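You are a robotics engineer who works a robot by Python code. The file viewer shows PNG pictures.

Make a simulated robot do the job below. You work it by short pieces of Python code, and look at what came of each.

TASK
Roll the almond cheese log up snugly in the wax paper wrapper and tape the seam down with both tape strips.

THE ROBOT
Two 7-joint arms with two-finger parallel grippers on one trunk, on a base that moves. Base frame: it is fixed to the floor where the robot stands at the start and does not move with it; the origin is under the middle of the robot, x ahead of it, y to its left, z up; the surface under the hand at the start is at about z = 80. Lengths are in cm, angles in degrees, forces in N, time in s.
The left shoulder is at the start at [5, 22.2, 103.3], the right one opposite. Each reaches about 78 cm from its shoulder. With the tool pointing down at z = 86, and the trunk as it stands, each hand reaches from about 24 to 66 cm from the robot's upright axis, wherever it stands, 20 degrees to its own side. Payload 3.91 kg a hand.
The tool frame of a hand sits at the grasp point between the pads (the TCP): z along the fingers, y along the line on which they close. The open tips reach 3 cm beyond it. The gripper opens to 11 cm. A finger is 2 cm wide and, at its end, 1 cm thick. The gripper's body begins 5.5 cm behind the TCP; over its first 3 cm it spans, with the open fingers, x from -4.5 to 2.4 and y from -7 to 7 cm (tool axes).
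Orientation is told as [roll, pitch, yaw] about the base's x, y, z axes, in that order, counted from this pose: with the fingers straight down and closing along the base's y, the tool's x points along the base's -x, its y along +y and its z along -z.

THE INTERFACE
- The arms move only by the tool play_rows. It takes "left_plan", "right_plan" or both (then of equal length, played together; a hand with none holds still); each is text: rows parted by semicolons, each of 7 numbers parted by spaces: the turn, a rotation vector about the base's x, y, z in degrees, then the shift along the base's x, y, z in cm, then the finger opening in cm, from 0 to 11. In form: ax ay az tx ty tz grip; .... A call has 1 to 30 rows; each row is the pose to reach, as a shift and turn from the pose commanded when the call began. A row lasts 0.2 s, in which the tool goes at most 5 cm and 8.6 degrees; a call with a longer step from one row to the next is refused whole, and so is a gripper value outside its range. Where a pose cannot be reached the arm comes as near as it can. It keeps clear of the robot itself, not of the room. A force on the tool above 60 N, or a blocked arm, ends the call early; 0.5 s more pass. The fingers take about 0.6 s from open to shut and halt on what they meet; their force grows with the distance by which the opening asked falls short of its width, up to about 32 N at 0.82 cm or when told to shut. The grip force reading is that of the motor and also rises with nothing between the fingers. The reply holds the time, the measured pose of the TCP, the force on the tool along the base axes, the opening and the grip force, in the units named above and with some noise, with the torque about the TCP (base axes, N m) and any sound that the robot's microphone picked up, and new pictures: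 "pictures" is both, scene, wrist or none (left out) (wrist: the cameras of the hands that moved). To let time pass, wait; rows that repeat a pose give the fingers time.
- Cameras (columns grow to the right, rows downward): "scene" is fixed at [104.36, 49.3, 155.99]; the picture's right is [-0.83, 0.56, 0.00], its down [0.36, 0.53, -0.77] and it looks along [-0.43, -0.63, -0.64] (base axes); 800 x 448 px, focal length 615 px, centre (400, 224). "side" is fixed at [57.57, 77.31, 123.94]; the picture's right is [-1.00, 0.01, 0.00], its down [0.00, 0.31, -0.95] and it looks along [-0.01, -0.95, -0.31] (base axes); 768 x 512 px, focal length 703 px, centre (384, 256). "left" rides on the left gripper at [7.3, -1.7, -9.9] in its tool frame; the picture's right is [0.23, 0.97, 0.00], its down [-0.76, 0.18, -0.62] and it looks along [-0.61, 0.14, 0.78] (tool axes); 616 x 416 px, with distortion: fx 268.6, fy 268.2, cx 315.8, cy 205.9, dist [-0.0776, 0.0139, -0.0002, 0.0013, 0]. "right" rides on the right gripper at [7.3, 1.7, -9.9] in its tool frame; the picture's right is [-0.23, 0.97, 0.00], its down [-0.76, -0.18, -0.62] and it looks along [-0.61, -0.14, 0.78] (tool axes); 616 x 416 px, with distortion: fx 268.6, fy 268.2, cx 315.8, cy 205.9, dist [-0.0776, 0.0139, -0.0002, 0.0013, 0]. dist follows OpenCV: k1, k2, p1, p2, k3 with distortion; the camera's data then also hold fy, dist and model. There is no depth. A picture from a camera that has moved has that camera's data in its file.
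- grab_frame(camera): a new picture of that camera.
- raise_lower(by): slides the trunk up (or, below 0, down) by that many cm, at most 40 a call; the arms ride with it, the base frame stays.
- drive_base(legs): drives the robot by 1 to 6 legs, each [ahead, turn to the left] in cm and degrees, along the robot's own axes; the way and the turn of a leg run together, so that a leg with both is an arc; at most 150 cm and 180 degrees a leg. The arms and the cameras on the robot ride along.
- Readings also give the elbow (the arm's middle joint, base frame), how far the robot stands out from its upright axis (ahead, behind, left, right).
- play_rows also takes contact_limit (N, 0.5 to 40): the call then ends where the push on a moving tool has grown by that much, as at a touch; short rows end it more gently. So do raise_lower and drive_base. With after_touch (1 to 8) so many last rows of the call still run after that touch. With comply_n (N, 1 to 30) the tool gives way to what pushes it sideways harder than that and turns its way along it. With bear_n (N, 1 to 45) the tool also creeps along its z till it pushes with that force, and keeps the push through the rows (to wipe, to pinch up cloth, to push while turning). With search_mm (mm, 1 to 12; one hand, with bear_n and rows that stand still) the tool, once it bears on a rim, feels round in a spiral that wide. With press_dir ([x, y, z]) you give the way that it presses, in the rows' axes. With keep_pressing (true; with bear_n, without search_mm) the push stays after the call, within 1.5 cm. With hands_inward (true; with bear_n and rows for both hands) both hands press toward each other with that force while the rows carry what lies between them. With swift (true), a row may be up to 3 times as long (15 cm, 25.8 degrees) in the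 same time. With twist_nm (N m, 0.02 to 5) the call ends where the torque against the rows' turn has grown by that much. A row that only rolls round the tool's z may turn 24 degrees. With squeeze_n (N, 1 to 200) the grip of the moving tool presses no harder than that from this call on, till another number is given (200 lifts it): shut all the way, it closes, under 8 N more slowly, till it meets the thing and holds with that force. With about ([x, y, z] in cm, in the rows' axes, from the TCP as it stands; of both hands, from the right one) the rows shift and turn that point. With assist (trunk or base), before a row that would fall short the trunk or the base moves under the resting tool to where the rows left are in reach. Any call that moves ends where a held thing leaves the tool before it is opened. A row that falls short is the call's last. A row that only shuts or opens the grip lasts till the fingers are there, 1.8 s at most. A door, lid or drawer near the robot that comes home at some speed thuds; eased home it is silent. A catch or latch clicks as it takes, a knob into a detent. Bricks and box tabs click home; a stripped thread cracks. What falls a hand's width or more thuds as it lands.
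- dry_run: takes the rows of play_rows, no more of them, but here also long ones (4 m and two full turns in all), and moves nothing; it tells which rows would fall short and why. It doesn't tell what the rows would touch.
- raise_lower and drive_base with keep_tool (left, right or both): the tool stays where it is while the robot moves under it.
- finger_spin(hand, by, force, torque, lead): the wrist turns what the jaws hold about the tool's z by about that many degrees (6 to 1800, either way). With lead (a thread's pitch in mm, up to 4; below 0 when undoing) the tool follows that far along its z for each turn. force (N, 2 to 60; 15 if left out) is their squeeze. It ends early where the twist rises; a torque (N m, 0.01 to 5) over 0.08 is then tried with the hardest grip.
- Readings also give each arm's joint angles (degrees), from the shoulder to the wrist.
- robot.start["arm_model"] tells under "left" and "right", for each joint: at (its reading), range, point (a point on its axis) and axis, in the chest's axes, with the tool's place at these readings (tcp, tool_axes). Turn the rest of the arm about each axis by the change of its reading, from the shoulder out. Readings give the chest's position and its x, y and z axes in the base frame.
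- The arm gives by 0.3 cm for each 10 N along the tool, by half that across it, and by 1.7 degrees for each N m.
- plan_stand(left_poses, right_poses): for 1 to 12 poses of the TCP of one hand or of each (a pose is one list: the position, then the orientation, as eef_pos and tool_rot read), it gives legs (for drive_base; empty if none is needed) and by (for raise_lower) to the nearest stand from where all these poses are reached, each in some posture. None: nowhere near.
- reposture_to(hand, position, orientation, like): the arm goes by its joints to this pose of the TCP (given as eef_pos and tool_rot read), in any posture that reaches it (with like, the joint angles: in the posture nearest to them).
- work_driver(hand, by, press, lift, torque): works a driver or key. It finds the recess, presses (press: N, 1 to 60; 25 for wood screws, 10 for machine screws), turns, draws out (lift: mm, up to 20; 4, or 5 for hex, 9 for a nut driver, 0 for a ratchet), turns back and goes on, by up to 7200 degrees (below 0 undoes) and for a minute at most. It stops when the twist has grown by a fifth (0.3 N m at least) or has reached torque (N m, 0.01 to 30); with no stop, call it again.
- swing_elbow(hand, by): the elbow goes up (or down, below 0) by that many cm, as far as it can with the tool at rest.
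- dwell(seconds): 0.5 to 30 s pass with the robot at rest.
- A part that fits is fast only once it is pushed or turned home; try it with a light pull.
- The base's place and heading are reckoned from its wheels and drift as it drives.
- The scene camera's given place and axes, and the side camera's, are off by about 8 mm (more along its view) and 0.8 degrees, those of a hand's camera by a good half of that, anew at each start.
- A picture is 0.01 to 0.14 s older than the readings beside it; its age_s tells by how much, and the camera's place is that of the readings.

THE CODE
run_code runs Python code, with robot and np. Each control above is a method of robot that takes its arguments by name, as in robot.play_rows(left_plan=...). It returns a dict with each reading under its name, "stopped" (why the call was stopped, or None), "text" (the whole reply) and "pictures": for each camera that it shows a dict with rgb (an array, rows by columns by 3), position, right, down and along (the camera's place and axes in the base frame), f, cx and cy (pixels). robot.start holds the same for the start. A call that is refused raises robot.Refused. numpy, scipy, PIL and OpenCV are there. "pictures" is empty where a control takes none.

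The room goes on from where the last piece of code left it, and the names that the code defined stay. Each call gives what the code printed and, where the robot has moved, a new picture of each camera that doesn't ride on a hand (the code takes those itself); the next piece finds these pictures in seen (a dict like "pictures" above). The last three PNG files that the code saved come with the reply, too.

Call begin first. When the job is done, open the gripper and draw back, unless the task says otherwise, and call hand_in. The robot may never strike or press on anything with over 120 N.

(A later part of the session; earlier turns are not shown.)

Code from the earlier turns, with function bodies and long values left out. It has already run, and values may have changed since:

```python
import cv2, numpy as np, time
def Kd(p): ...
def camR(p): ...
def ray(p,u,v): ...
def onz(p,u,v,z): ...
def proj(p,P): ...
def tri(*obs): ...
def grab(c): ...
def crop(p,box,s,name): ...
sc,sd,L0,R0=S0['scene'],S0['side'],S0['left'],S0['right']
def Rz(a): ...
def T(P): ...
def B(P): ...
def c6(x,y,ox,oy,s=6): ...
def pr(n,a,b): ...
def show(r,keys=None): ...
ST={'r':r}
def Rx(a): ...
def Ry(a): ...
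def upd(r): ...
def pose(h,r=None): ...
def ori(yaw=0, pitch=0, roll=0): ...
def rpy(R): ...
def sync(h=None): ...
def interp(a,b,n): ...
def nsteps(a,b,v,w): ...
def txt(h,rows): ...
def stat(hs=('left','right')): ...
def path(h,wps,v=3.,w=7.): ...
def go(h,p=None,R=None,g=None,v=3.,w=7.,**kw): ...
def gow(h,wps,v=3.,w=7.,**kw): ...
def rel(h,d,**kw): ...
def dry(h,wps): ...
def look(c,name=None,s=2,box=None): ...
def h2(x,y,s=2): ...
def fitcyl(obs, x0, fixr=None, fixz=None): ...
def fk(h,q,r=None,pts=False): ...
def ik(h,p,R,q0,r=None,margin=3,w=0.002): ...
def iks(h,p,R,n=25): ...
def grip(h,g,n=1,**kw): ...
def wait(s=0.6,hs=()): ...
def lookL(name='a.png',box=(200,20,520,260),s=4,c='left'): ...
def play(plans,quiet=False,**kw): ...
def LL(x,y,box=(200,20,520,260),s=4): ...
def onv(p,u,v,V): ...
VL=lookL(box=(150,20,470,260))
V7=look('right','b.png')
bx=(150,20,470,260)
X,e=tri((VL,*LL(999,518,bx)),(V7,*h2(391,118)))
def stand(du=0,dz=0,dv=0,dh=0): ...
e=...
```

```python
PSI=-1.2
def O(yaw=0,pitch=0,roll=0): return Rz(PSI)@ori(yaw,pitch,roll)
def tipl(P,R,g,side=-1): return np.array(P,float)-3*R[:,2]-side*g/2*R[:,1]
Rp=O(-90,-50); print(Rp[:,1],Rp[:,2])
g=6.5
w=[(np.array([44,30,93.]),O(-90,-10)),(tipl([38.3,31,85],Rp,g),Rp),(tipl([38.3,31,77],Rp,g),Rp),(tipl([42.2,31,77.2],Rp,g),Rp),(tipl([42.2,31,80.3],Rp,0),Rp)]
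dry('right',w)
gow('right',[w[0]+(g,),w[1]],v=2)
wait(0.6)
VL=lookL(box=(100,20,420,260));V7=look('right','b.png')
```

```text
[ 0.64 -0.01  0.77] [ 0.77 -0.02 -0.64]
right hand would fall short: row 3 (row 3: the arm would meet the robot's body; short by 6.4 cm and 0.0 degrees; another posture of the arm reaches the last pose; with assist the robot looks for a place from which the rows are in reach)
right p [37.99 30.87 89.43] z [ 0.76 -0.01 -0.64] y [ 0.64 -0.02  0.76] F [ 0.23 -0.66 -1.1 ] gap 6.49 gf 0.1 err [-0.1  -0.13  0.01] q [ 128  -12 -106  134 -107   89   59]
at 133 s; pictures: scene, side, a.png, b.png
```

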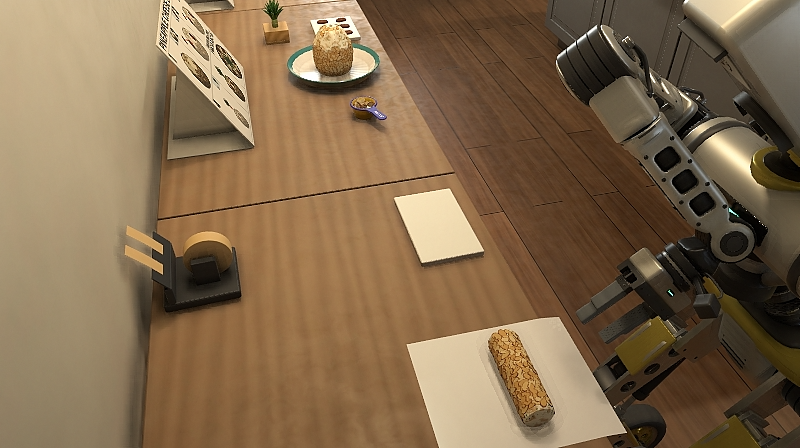

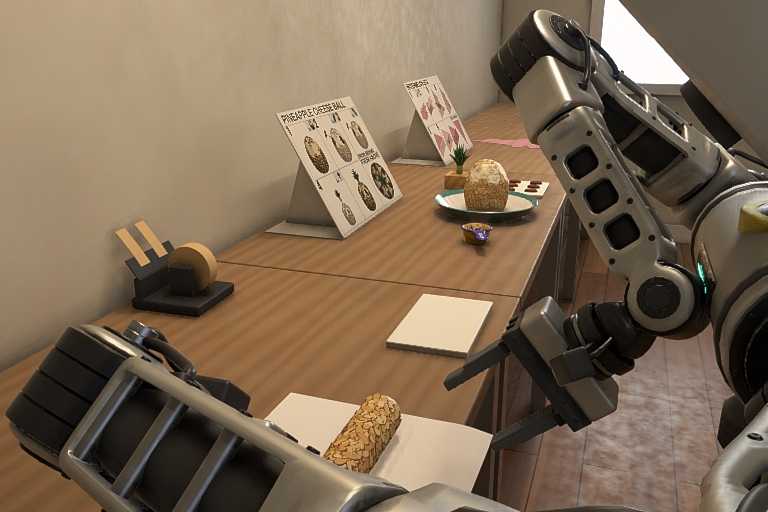

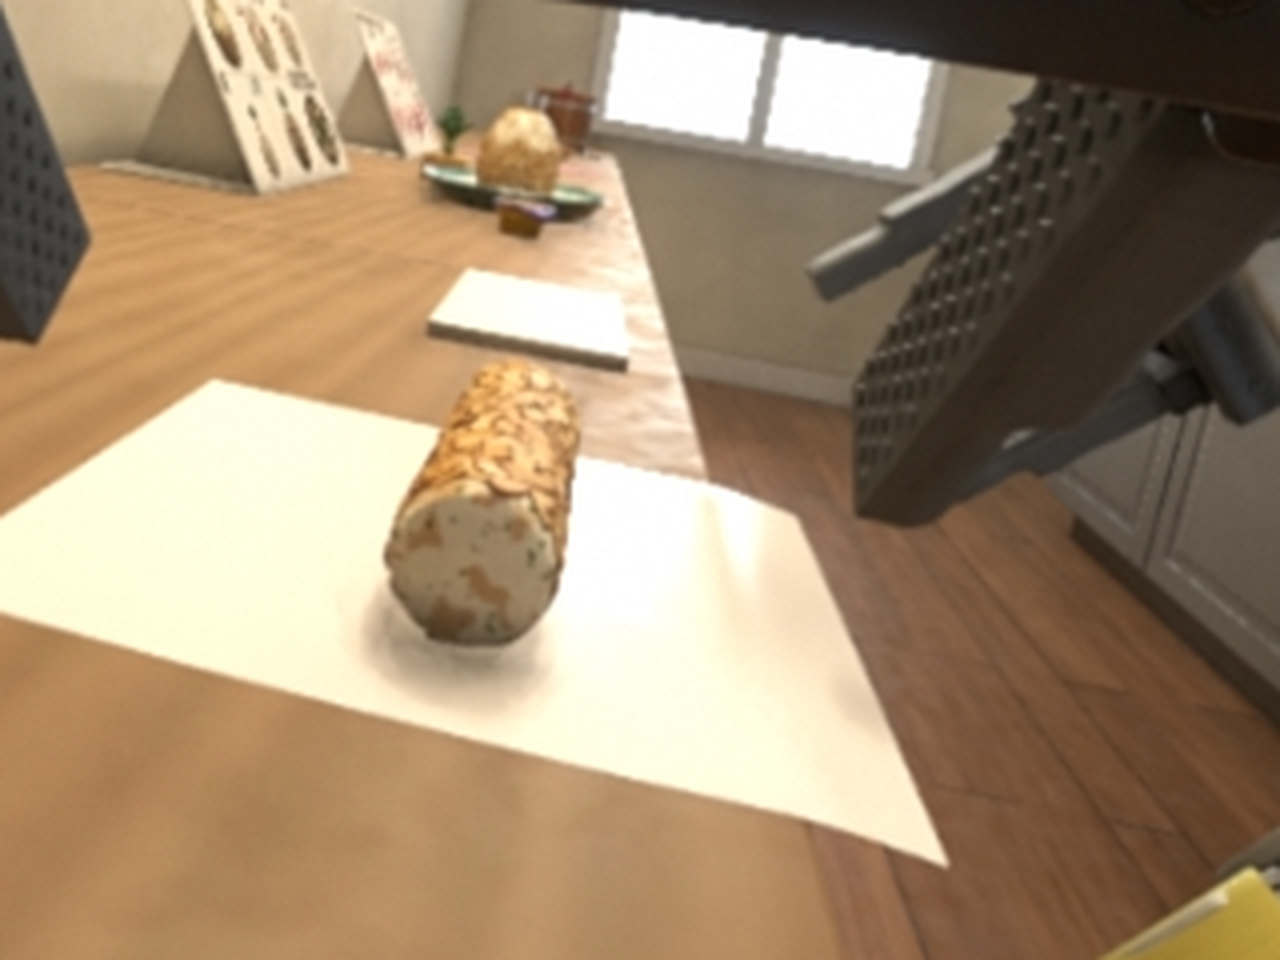

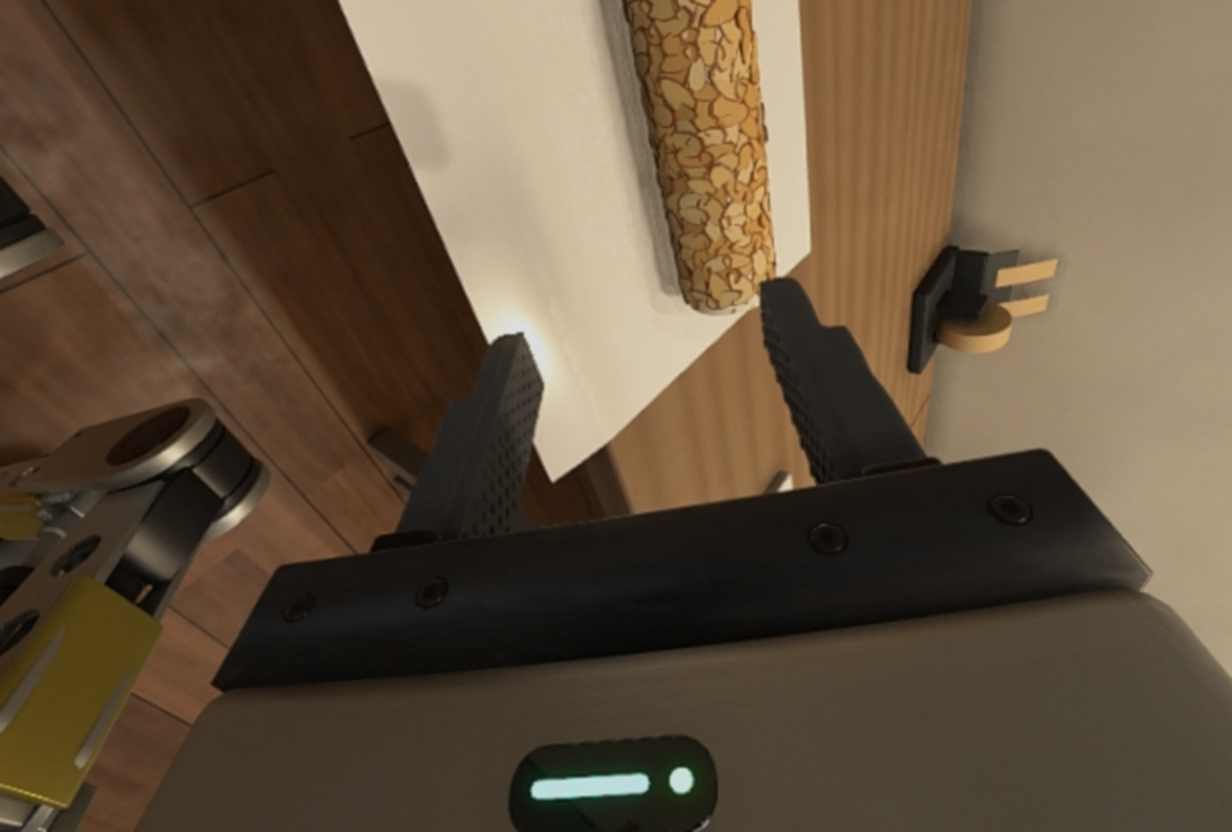

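```python
R40=O(-90,-38)
w=[(tipl([38.6,31,85],R40,g),R40),(tipl([38.6,31,77.2],R40,g),R40),(tipl([42.2,31,77.2],Rp,g),Rp),(tipl([42.2,31,80.3],Rp,g),Rp),(tipl([42.2,31,80.3],Rp,0),Rp)]
dry('right',w)
go('left',[49,54,91],ori(-90,0,-45))
gow('right',w[:1],v=1.5,w=4)
gow('right',w[1:2],v=1,w=4,contact_limit=5)
wait(0.6)
VL=lookL(box=(150,20,470,260));V7=look('right','b.png')
```

```text
every row is in reach
left p [49.   53.85 90.82] z [ 0.   -0.71 -0.71] y [1. 0. 0.] F [-0.04  0.41 -0.5 ] gap 11.01 gf 0.1 err [ 0.   -0.15 -0.18] q [ 117   76 -119  106  -42   67  108]
right p [39.32 30.83 89.3 ] z [ 0.62 -0.01 -0.79] y [ 0.79 -0.02  0.62] F [-0.32 -0.   -0.3 ] gap 6.49 gf 0.0 err [ 0.01 -0.16 -0.06] q [ 125   -3 -105  131 -102   82   46]
right p [39.27 30.83 81.62] z [ 0.61 -0.01 -0.79] y [ 0.79 -0.02  0.61] F [ 0.08  0.67 -0.1 ] gap 6.49 gf 0.0 err [-0.05 -0.15  0.06] q [ 116  -11 -117  129 -115   79   56]
at 139 s; pictures: scene, side, a.png, b.png
```

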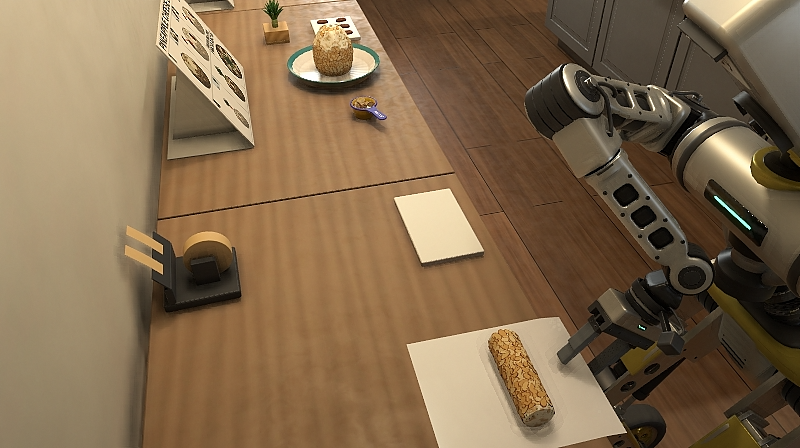

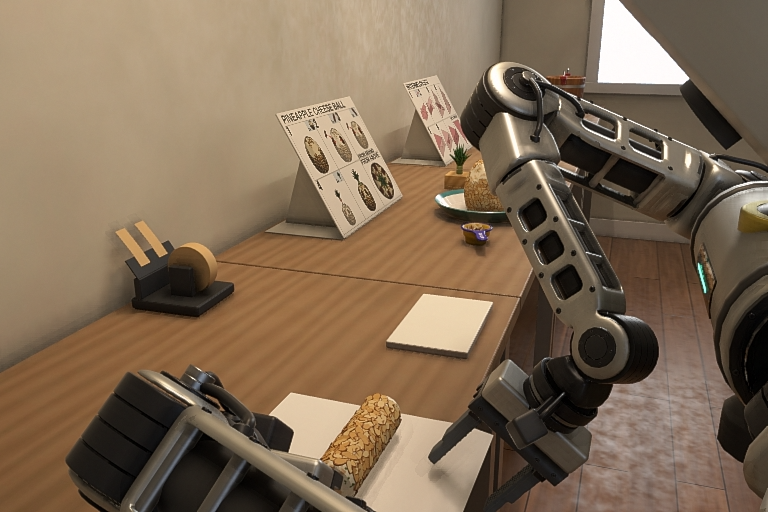

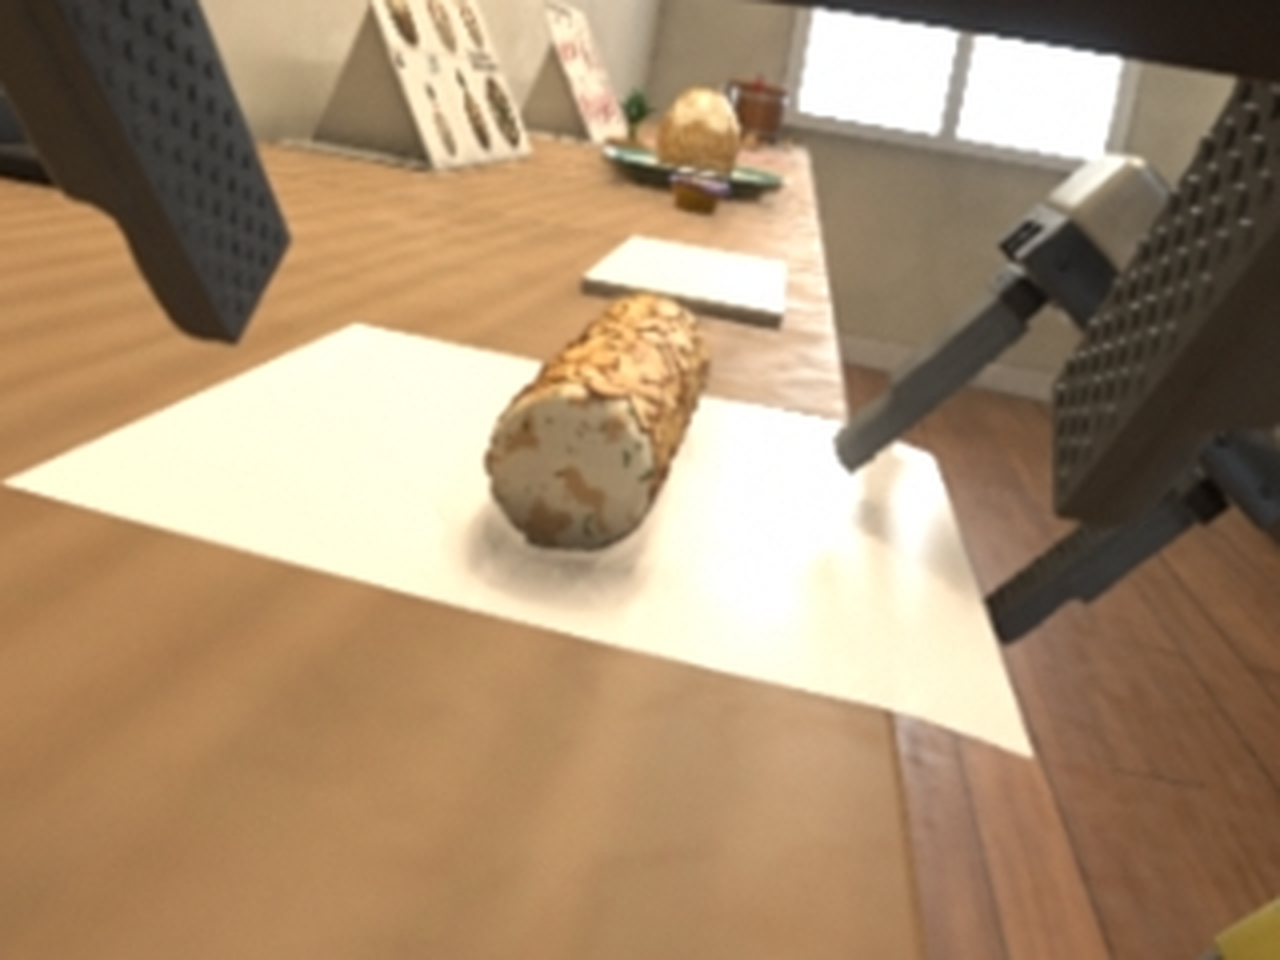

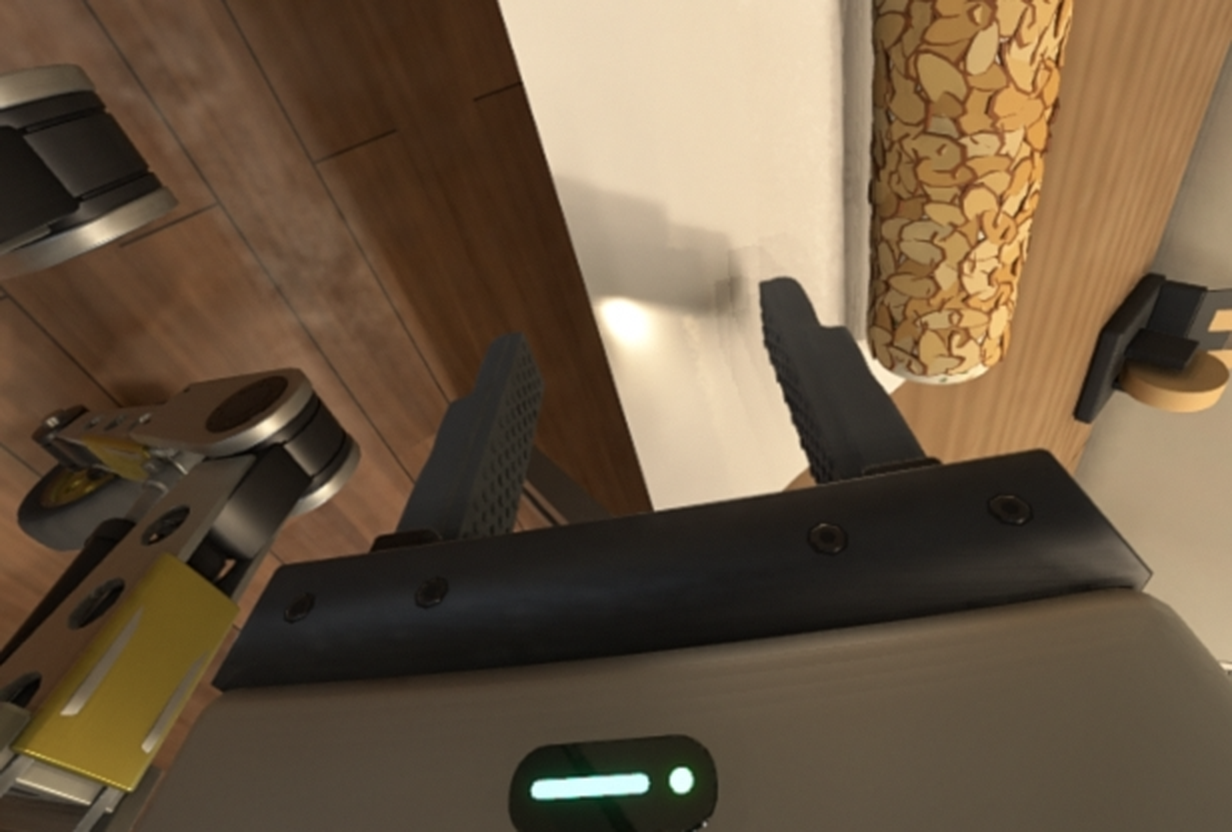

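```python
gow('right',w[2:3],v=0.5,w=3,contact_limit=4)
lookL('c.png',box=(150,20,470,260))
gow('right',w[3:4],v=0.4,w=3,contact_limit=4)
wait(0.6)
VL=lookL(box=(150,20,470,260));V7=look('right','b.png')
```

```text
right p [42.03 30.79 81.52] z [ 0.76 -0.02 -0.65] y [ 0.65 -0.02  0.76] F [ 0.12  0.25 -0.3 ] gap 6.49 gf 0.0 err [ 0.03 -0.21 -0.1 ] q [ 111  -12 -121  127 -125   91   59]
right p [42.   30.89 84.71] z [ 0.76 -0.02 -0.65] y [ 0.65 -0.02  0.76] F [-1.01 -0.14 -0.3 ] gap 6.49 gf 0.1 err [ 0.01 -0.12 -0.01] q [ 115  -10 -115  129 -121   91   55]
at 143 s; pictures: scene, side, c.png, a.png, b.png
```

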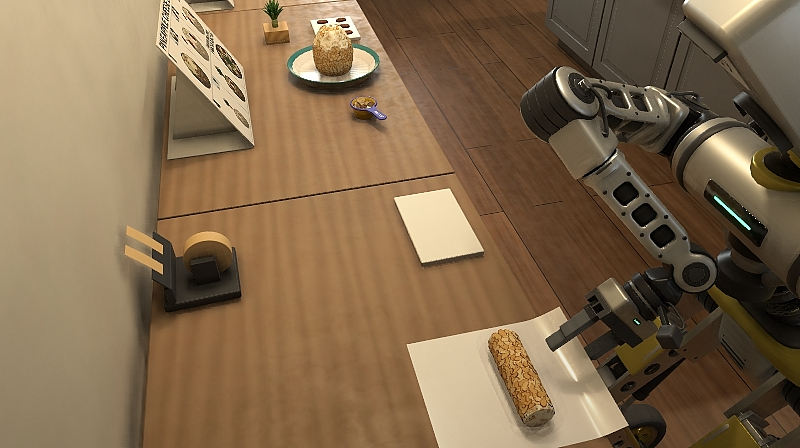

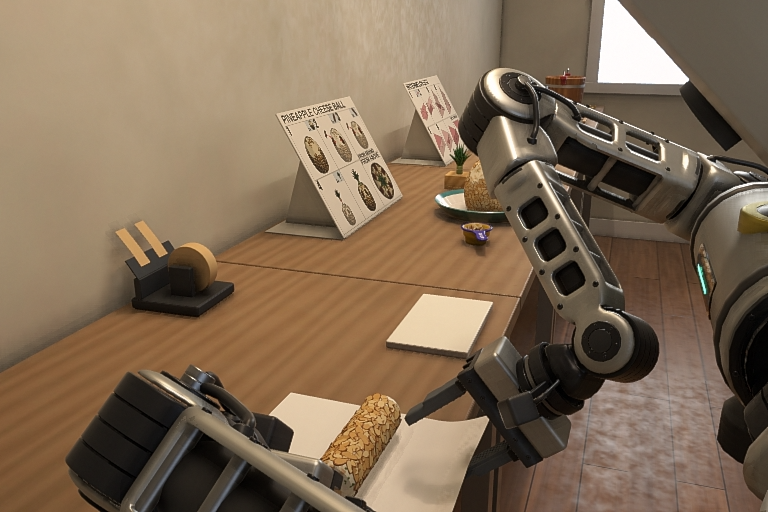

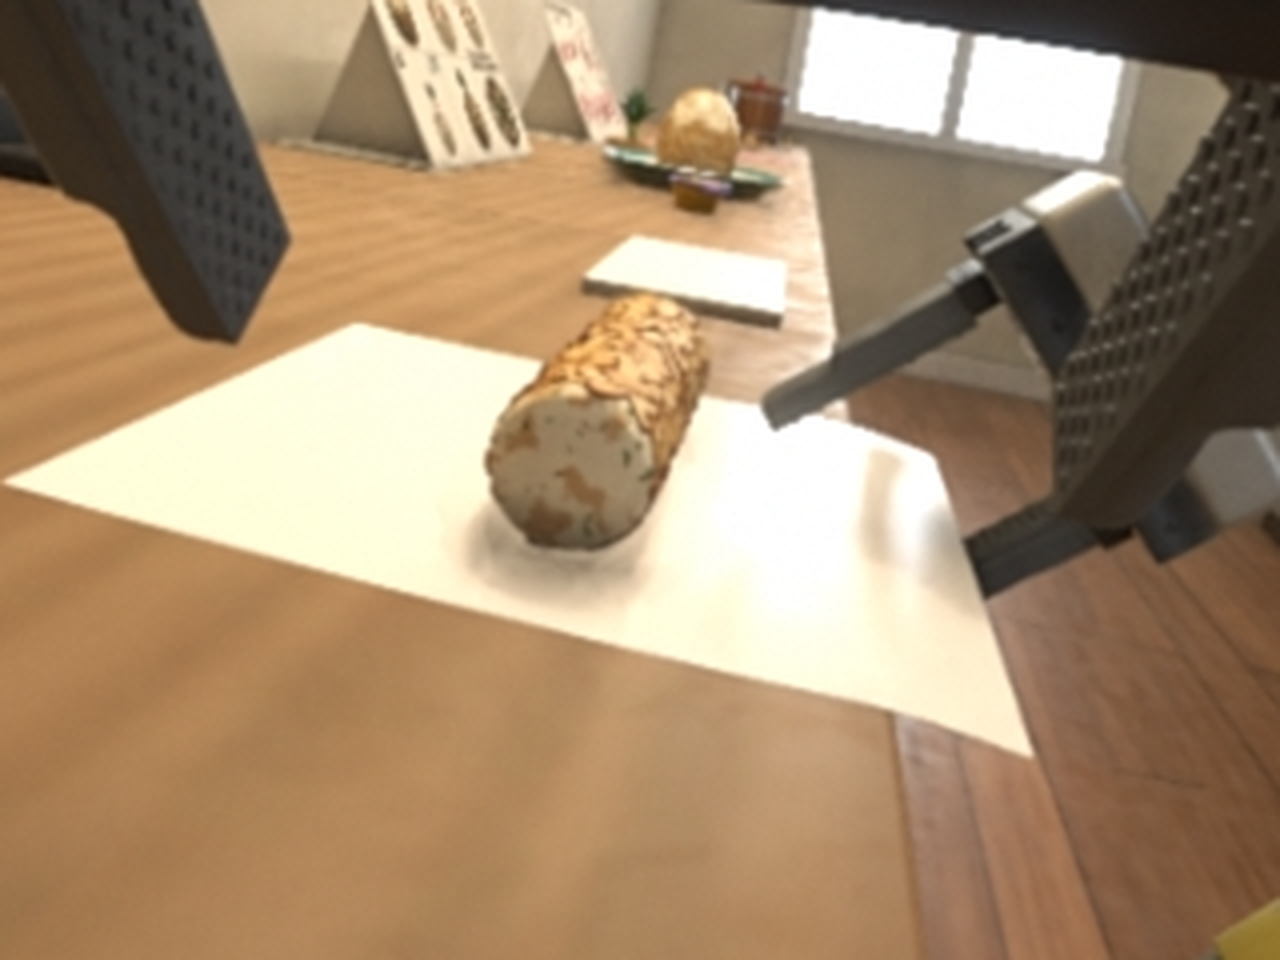

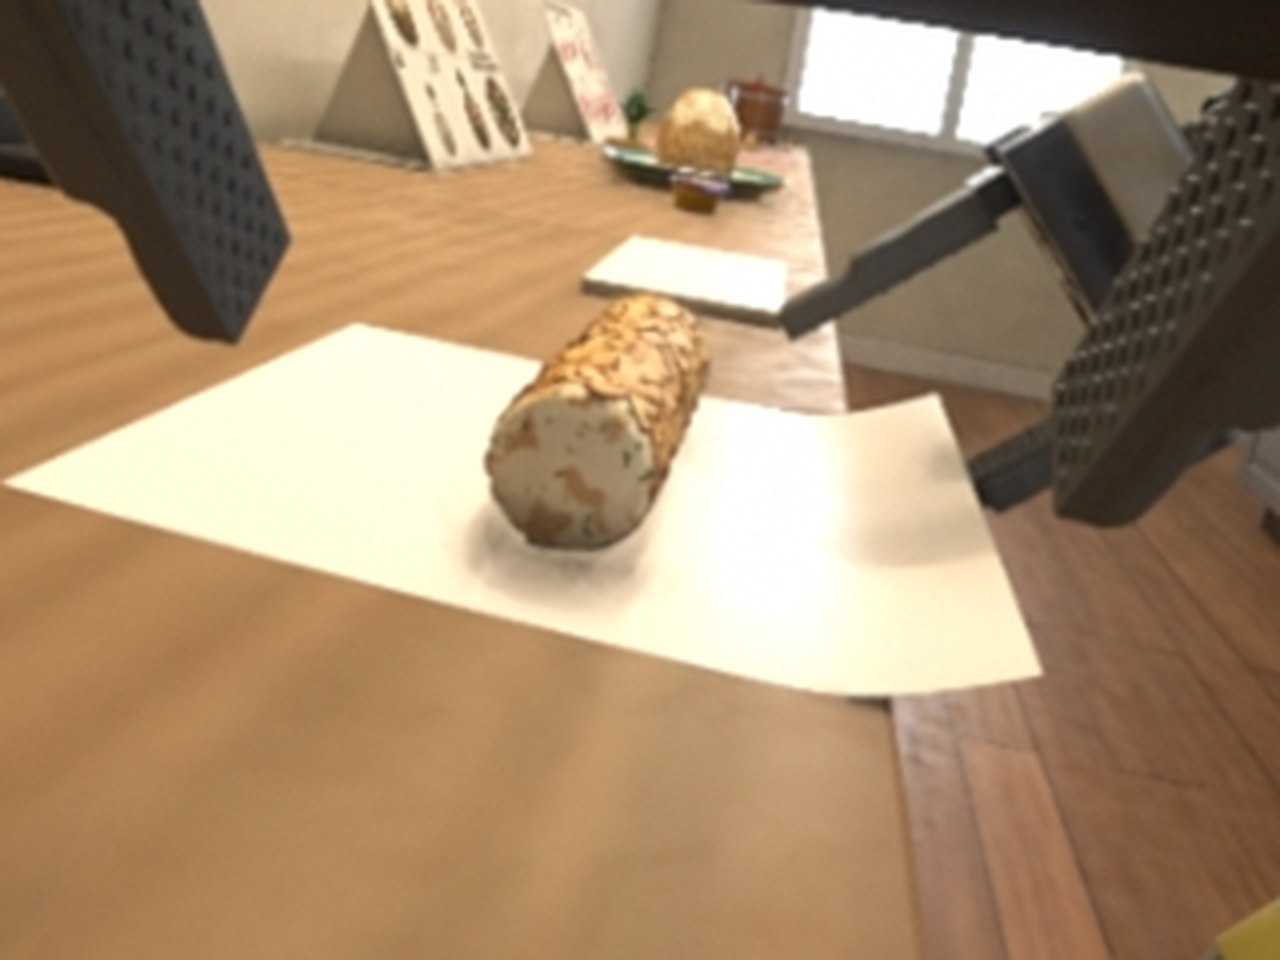

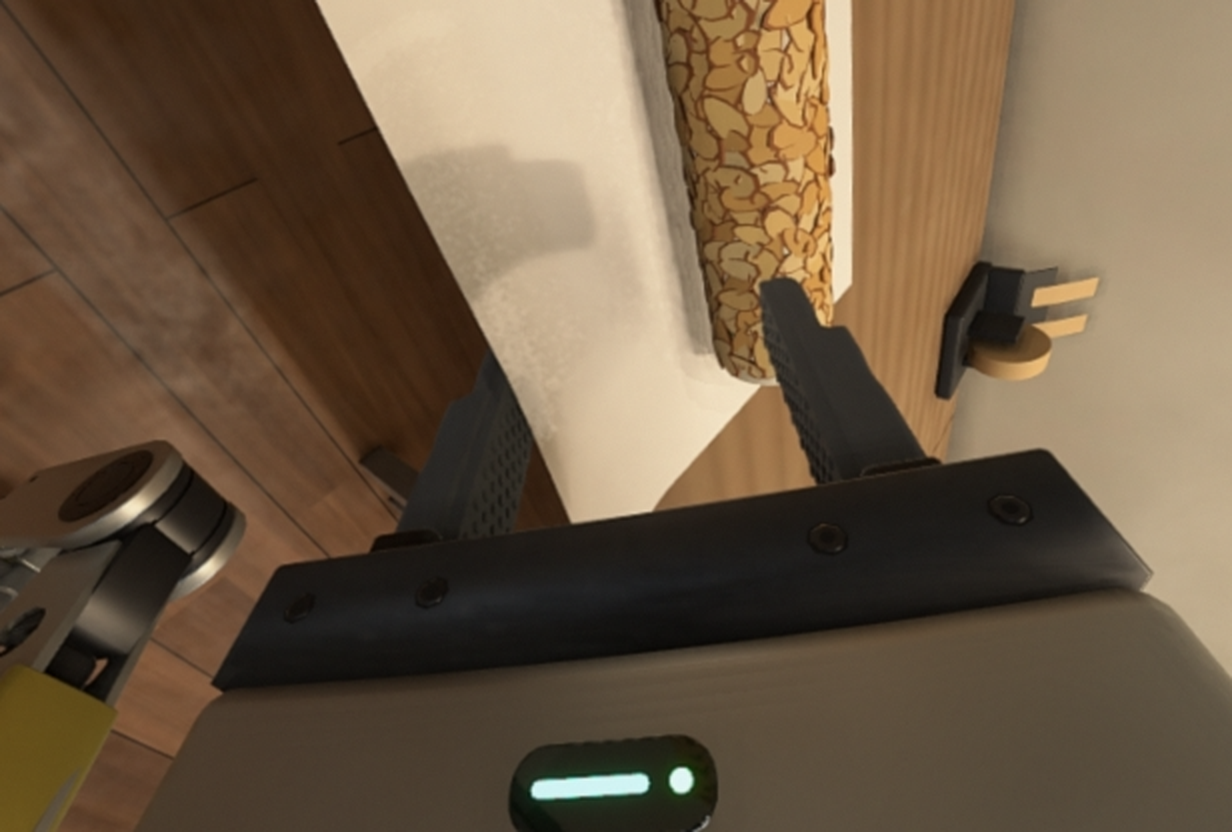

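```python
Pl=[42.3,31,80.6]
rows=[(tipl(Pl,Rp,gg),Rp,gg) for gg in np.linspace(6.5,0,14)]+[(tipl(Pl,Rp,0),Rp,0)]*2
play({'right':rows},squeeze_n=15)
lookL('c.png',box=(150,20,470,260))
# lift along an arc
def tipR(P,R): return np.array(P,float)-3*R[:,2]
gow('right',[(tipR([43.6,31,83.5],O(-90,-42)),O(-90,-42)),(tipR([46.0,31,86.0],O(-90,-25)),O(-90,-25))],v=0.6,w=3)
wait(0.6,['right'])
VL=lookL(box=(150,20,470,260));V7=look('right','b.png')
```

```text
right p [40.01 30.84 82.63] z [ 0.76 -0.02 -0.65] y [ 0.65 -0.01  0.76] F [ 0.58 -0.43  0.3 ] gap 0.18 gf 16.6 err [ 0.   -0.21  0.1 ] q [ 112  -14 -118  130 -122   94   61]
right p [44.53 30.92 88.79] z [ 0.42 -0.01 -0.91] y [ 0.91 -0.02  0.42] F [ 0.06  0.44 -0.4 ] gap 0.18 gf 16.5 err [-0.2  -0.11  0.07] q [ 114    8 -103  119  -97   80   23]
right p [44.55 30.89 88.81] z [ 0.42 -0.01 -0.91] y [ 0.91 -0.02  0.42] F [-0.32 -0.   -0.1 ] gap 0.18 gf 15.8 err [-0.18 -0.13  0.09] q [ 114    8 -103  119  -97   80   23]
at 151 s; pictures: scene, side, c.png, a.png, b.png
```

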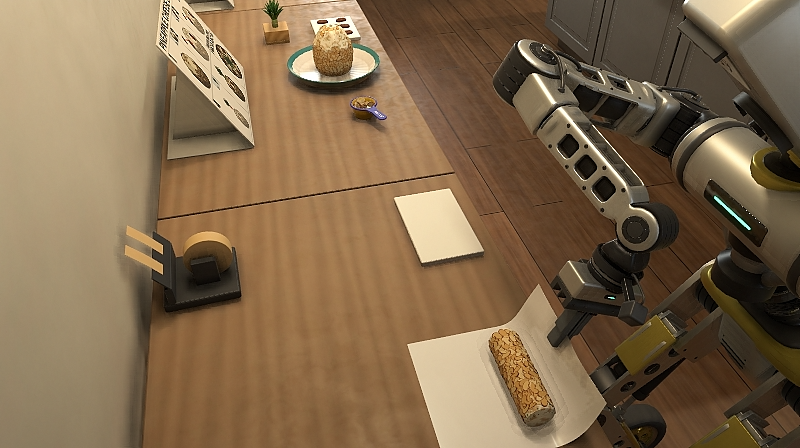

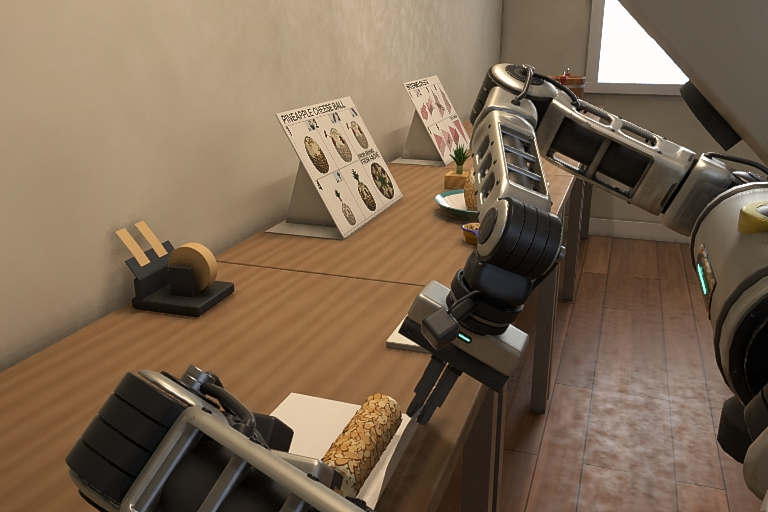

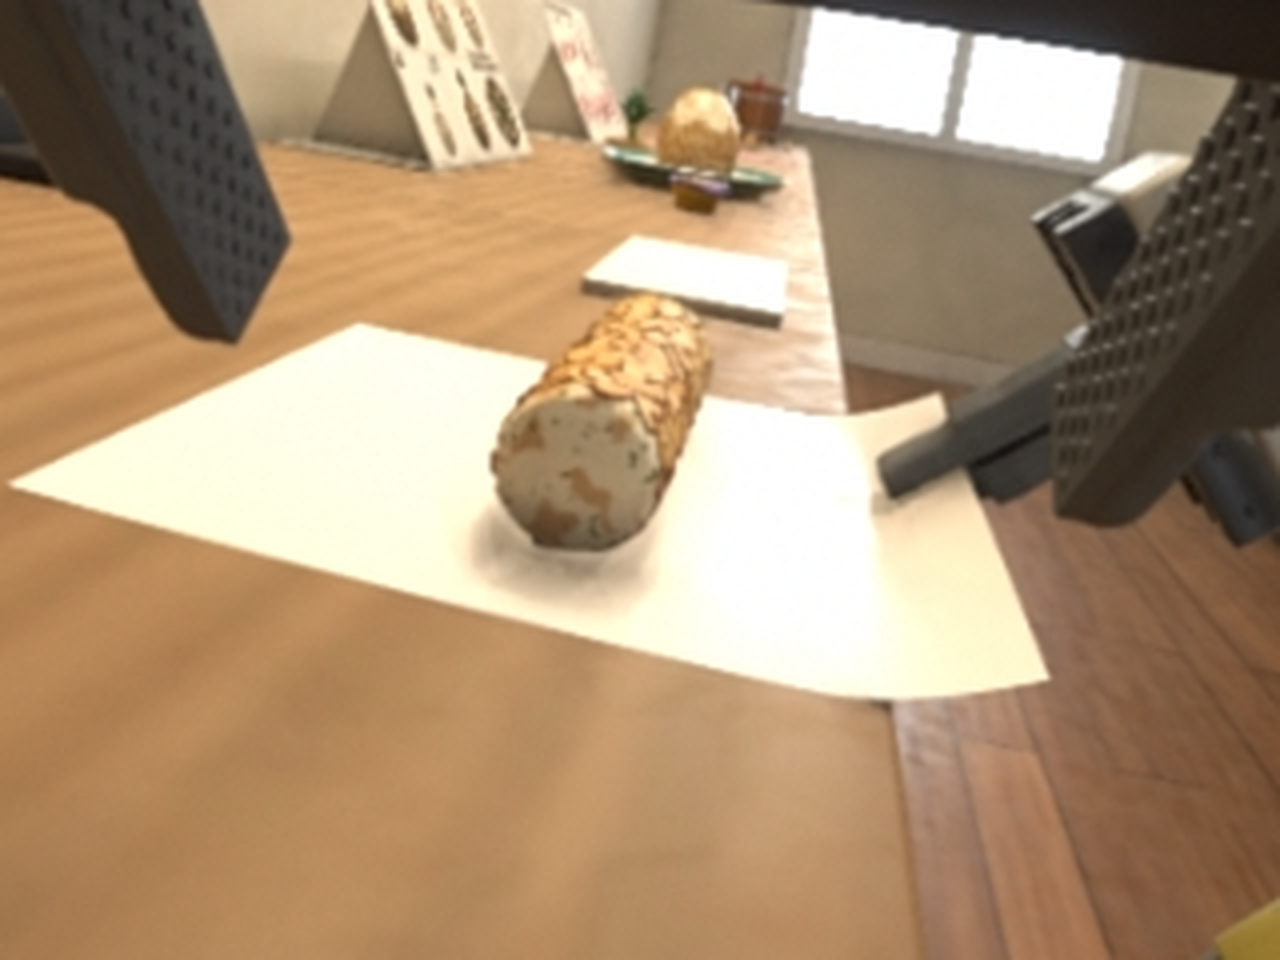

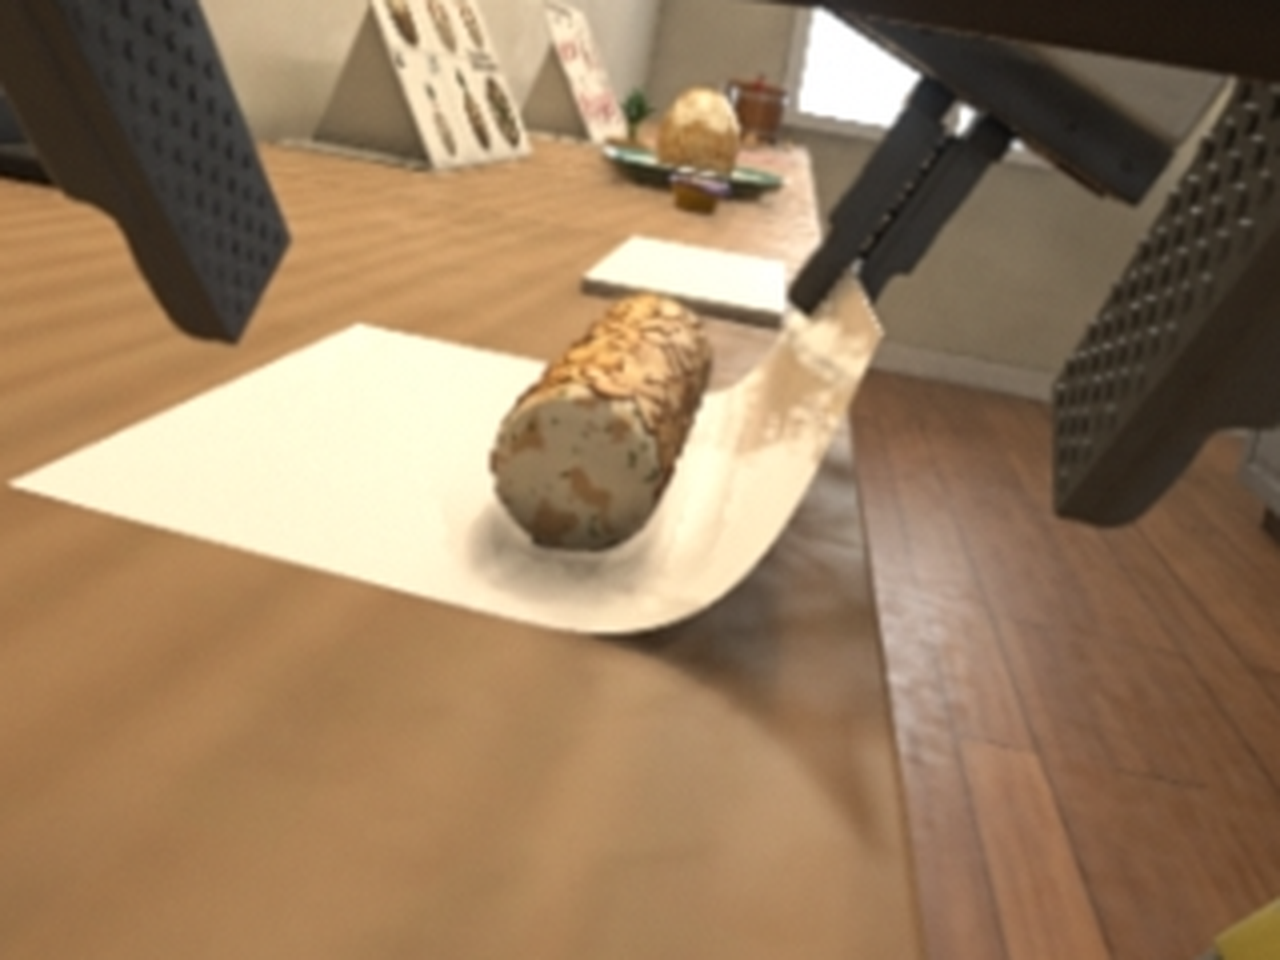

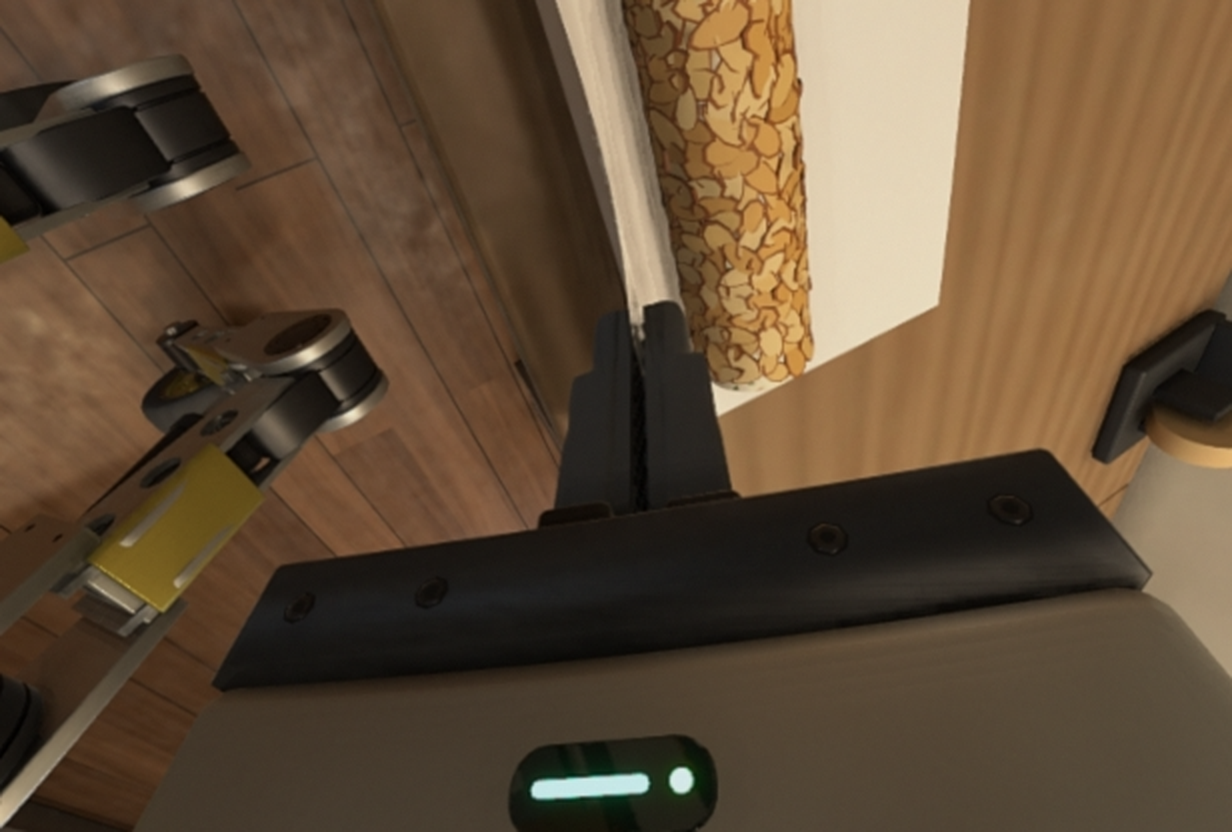

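```python
gow('right',[(tipR([48.3,31,87.2],O(-90,0)),O(-90,0))],v=0.6,w=3)
wait(0.6,['right'])
sdp=grab('side')
print('base',T(list(ST['r']['robot x, y, heading'][:2])+[0]))
for uv in [(693,230),(720,435),(720,470),(690,500)]: print(uv,onv(sdp,*uv,28))
# from the start pictures (robot at origin facing +x)
for uv,y in [((540,308),-16),((603,395),16),((638,185),-5),((622,85),0)]:
    o,rr=ray(sc,*uv); print(uv,o+rr*(y-o[1])/rr[1])
VL=lookL(box=(150,20,470,260));V7=look('right','b.png')
```

```text
right p [48.28 30.95 90.29] z [-0.01  0.   -1.  ] y [ 1.   -0.02 -0.01] F [ 0.49 -1.1  -1.  ] gap 0.18 gf 16.0 err [-0.02 -0.05  0.09] q [107  11 -98  96 -73  84  -6]
right p [48.28 30.91 90.26] z [-0.01  0.   -1.  ] y [ 1.   -0.02 -0.01] F [ 0.67 -0.08  0.5 ] gap 0.18 gf 16.4 err [-0.02 -0.09  0.06] q [107  11 -98  96 -73  84  -5]
base [ 9.68 28.18  0.  ]
(693, 230) [ 22.35  28.   107.05]
(720, 435) [17.56 28.   87.66]
(720, 470) [17.06 28.   83.96]
(690, 500) [19.19 28.   80.07]
(540, 308) [ 18.13 -16.    42.92]
(603, 395) [37.14 16.   60.65]
(638, 185) [10.57 -5.   83.95]
(622, 85) [ 31.5    0.   113.78]
at 154 s; pictures: scene, side, a.png, b.png
```

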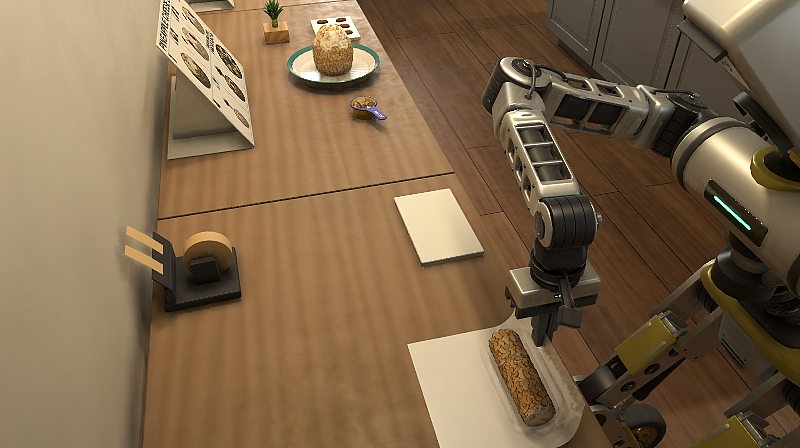

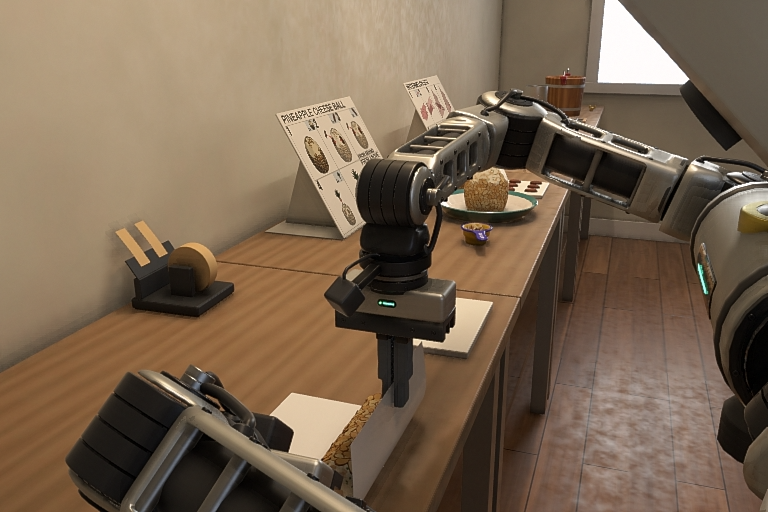

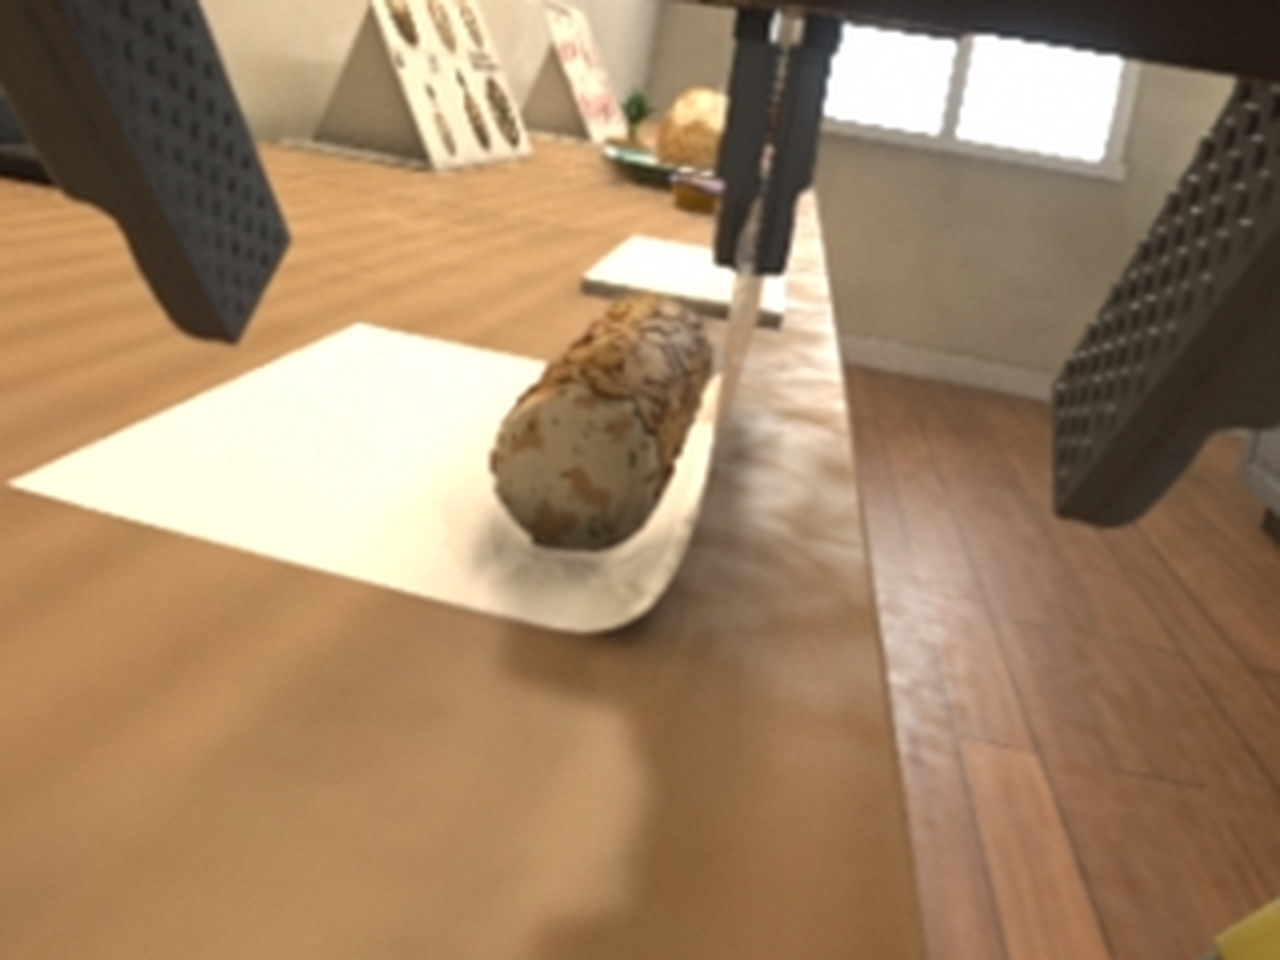

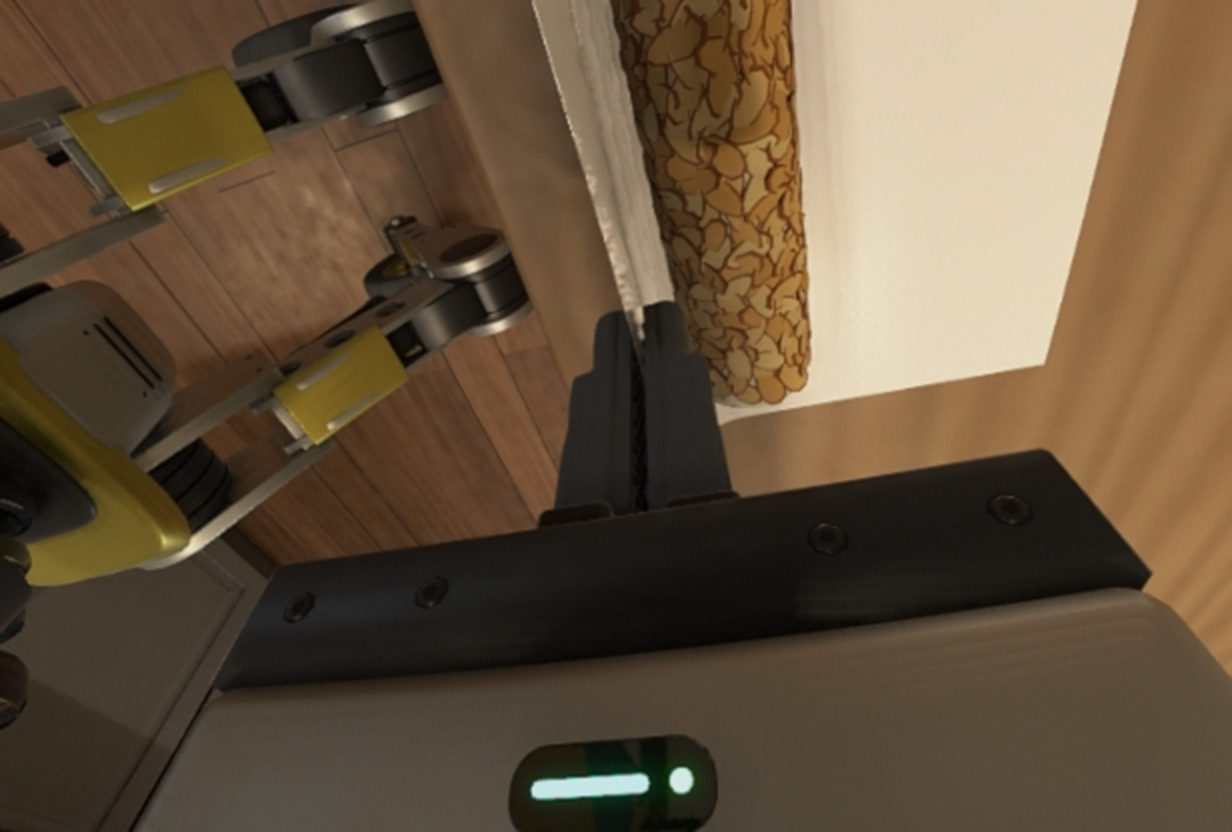

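```python
r=upd(robot.drive_base(legs=[[10,0]],keep_tool='both'))
print([l for l in r['text'].split('\n') if not l.startswith(('left_','right_'))])
stat()
sync()
VL=lookL(box=(150,20,470,260));V7=look('right','b.png')
```

```text
['clock: 156.5', 'trunk travel left (down, up): [-27.4, 20.8]', 'robot x, y, heading: [27.69, 20.48, -19.2]', 'stands out: [39.2, 29.3, 58.3, 31.8]', 'chest position: [27.92, 20.35, 103.3]', 'chest axes: [[0.9444, -0.3288, 0.0002], [0.3288, 0.9444, 0.0], [-0.0002, 0.0001, 1.0]]']
left p [49.05 53.82 90.81] z [-0.   -0.71 -0.71] y [ 1. -0.  0.] F [ 0.75 -1.22  0.2 ] gap 11.01 gf 0.0 err [ 0.05 -0.18 -0.19] q [ 119   96 -114  127  -51   72  117]
right p [48.29 30.76 90.19] z [-0.01  0.   -1.  ] y [ 1.   -0.02 -0.01] F [ 0.31  0.32 -0.5 ] gap 0.18 gf 16.2 err [-0.01 -0.24 -0.01] q [110  11 -95 116 -72  81  14]
at 157 s; pictures: scene, side, a.png, b.png
```

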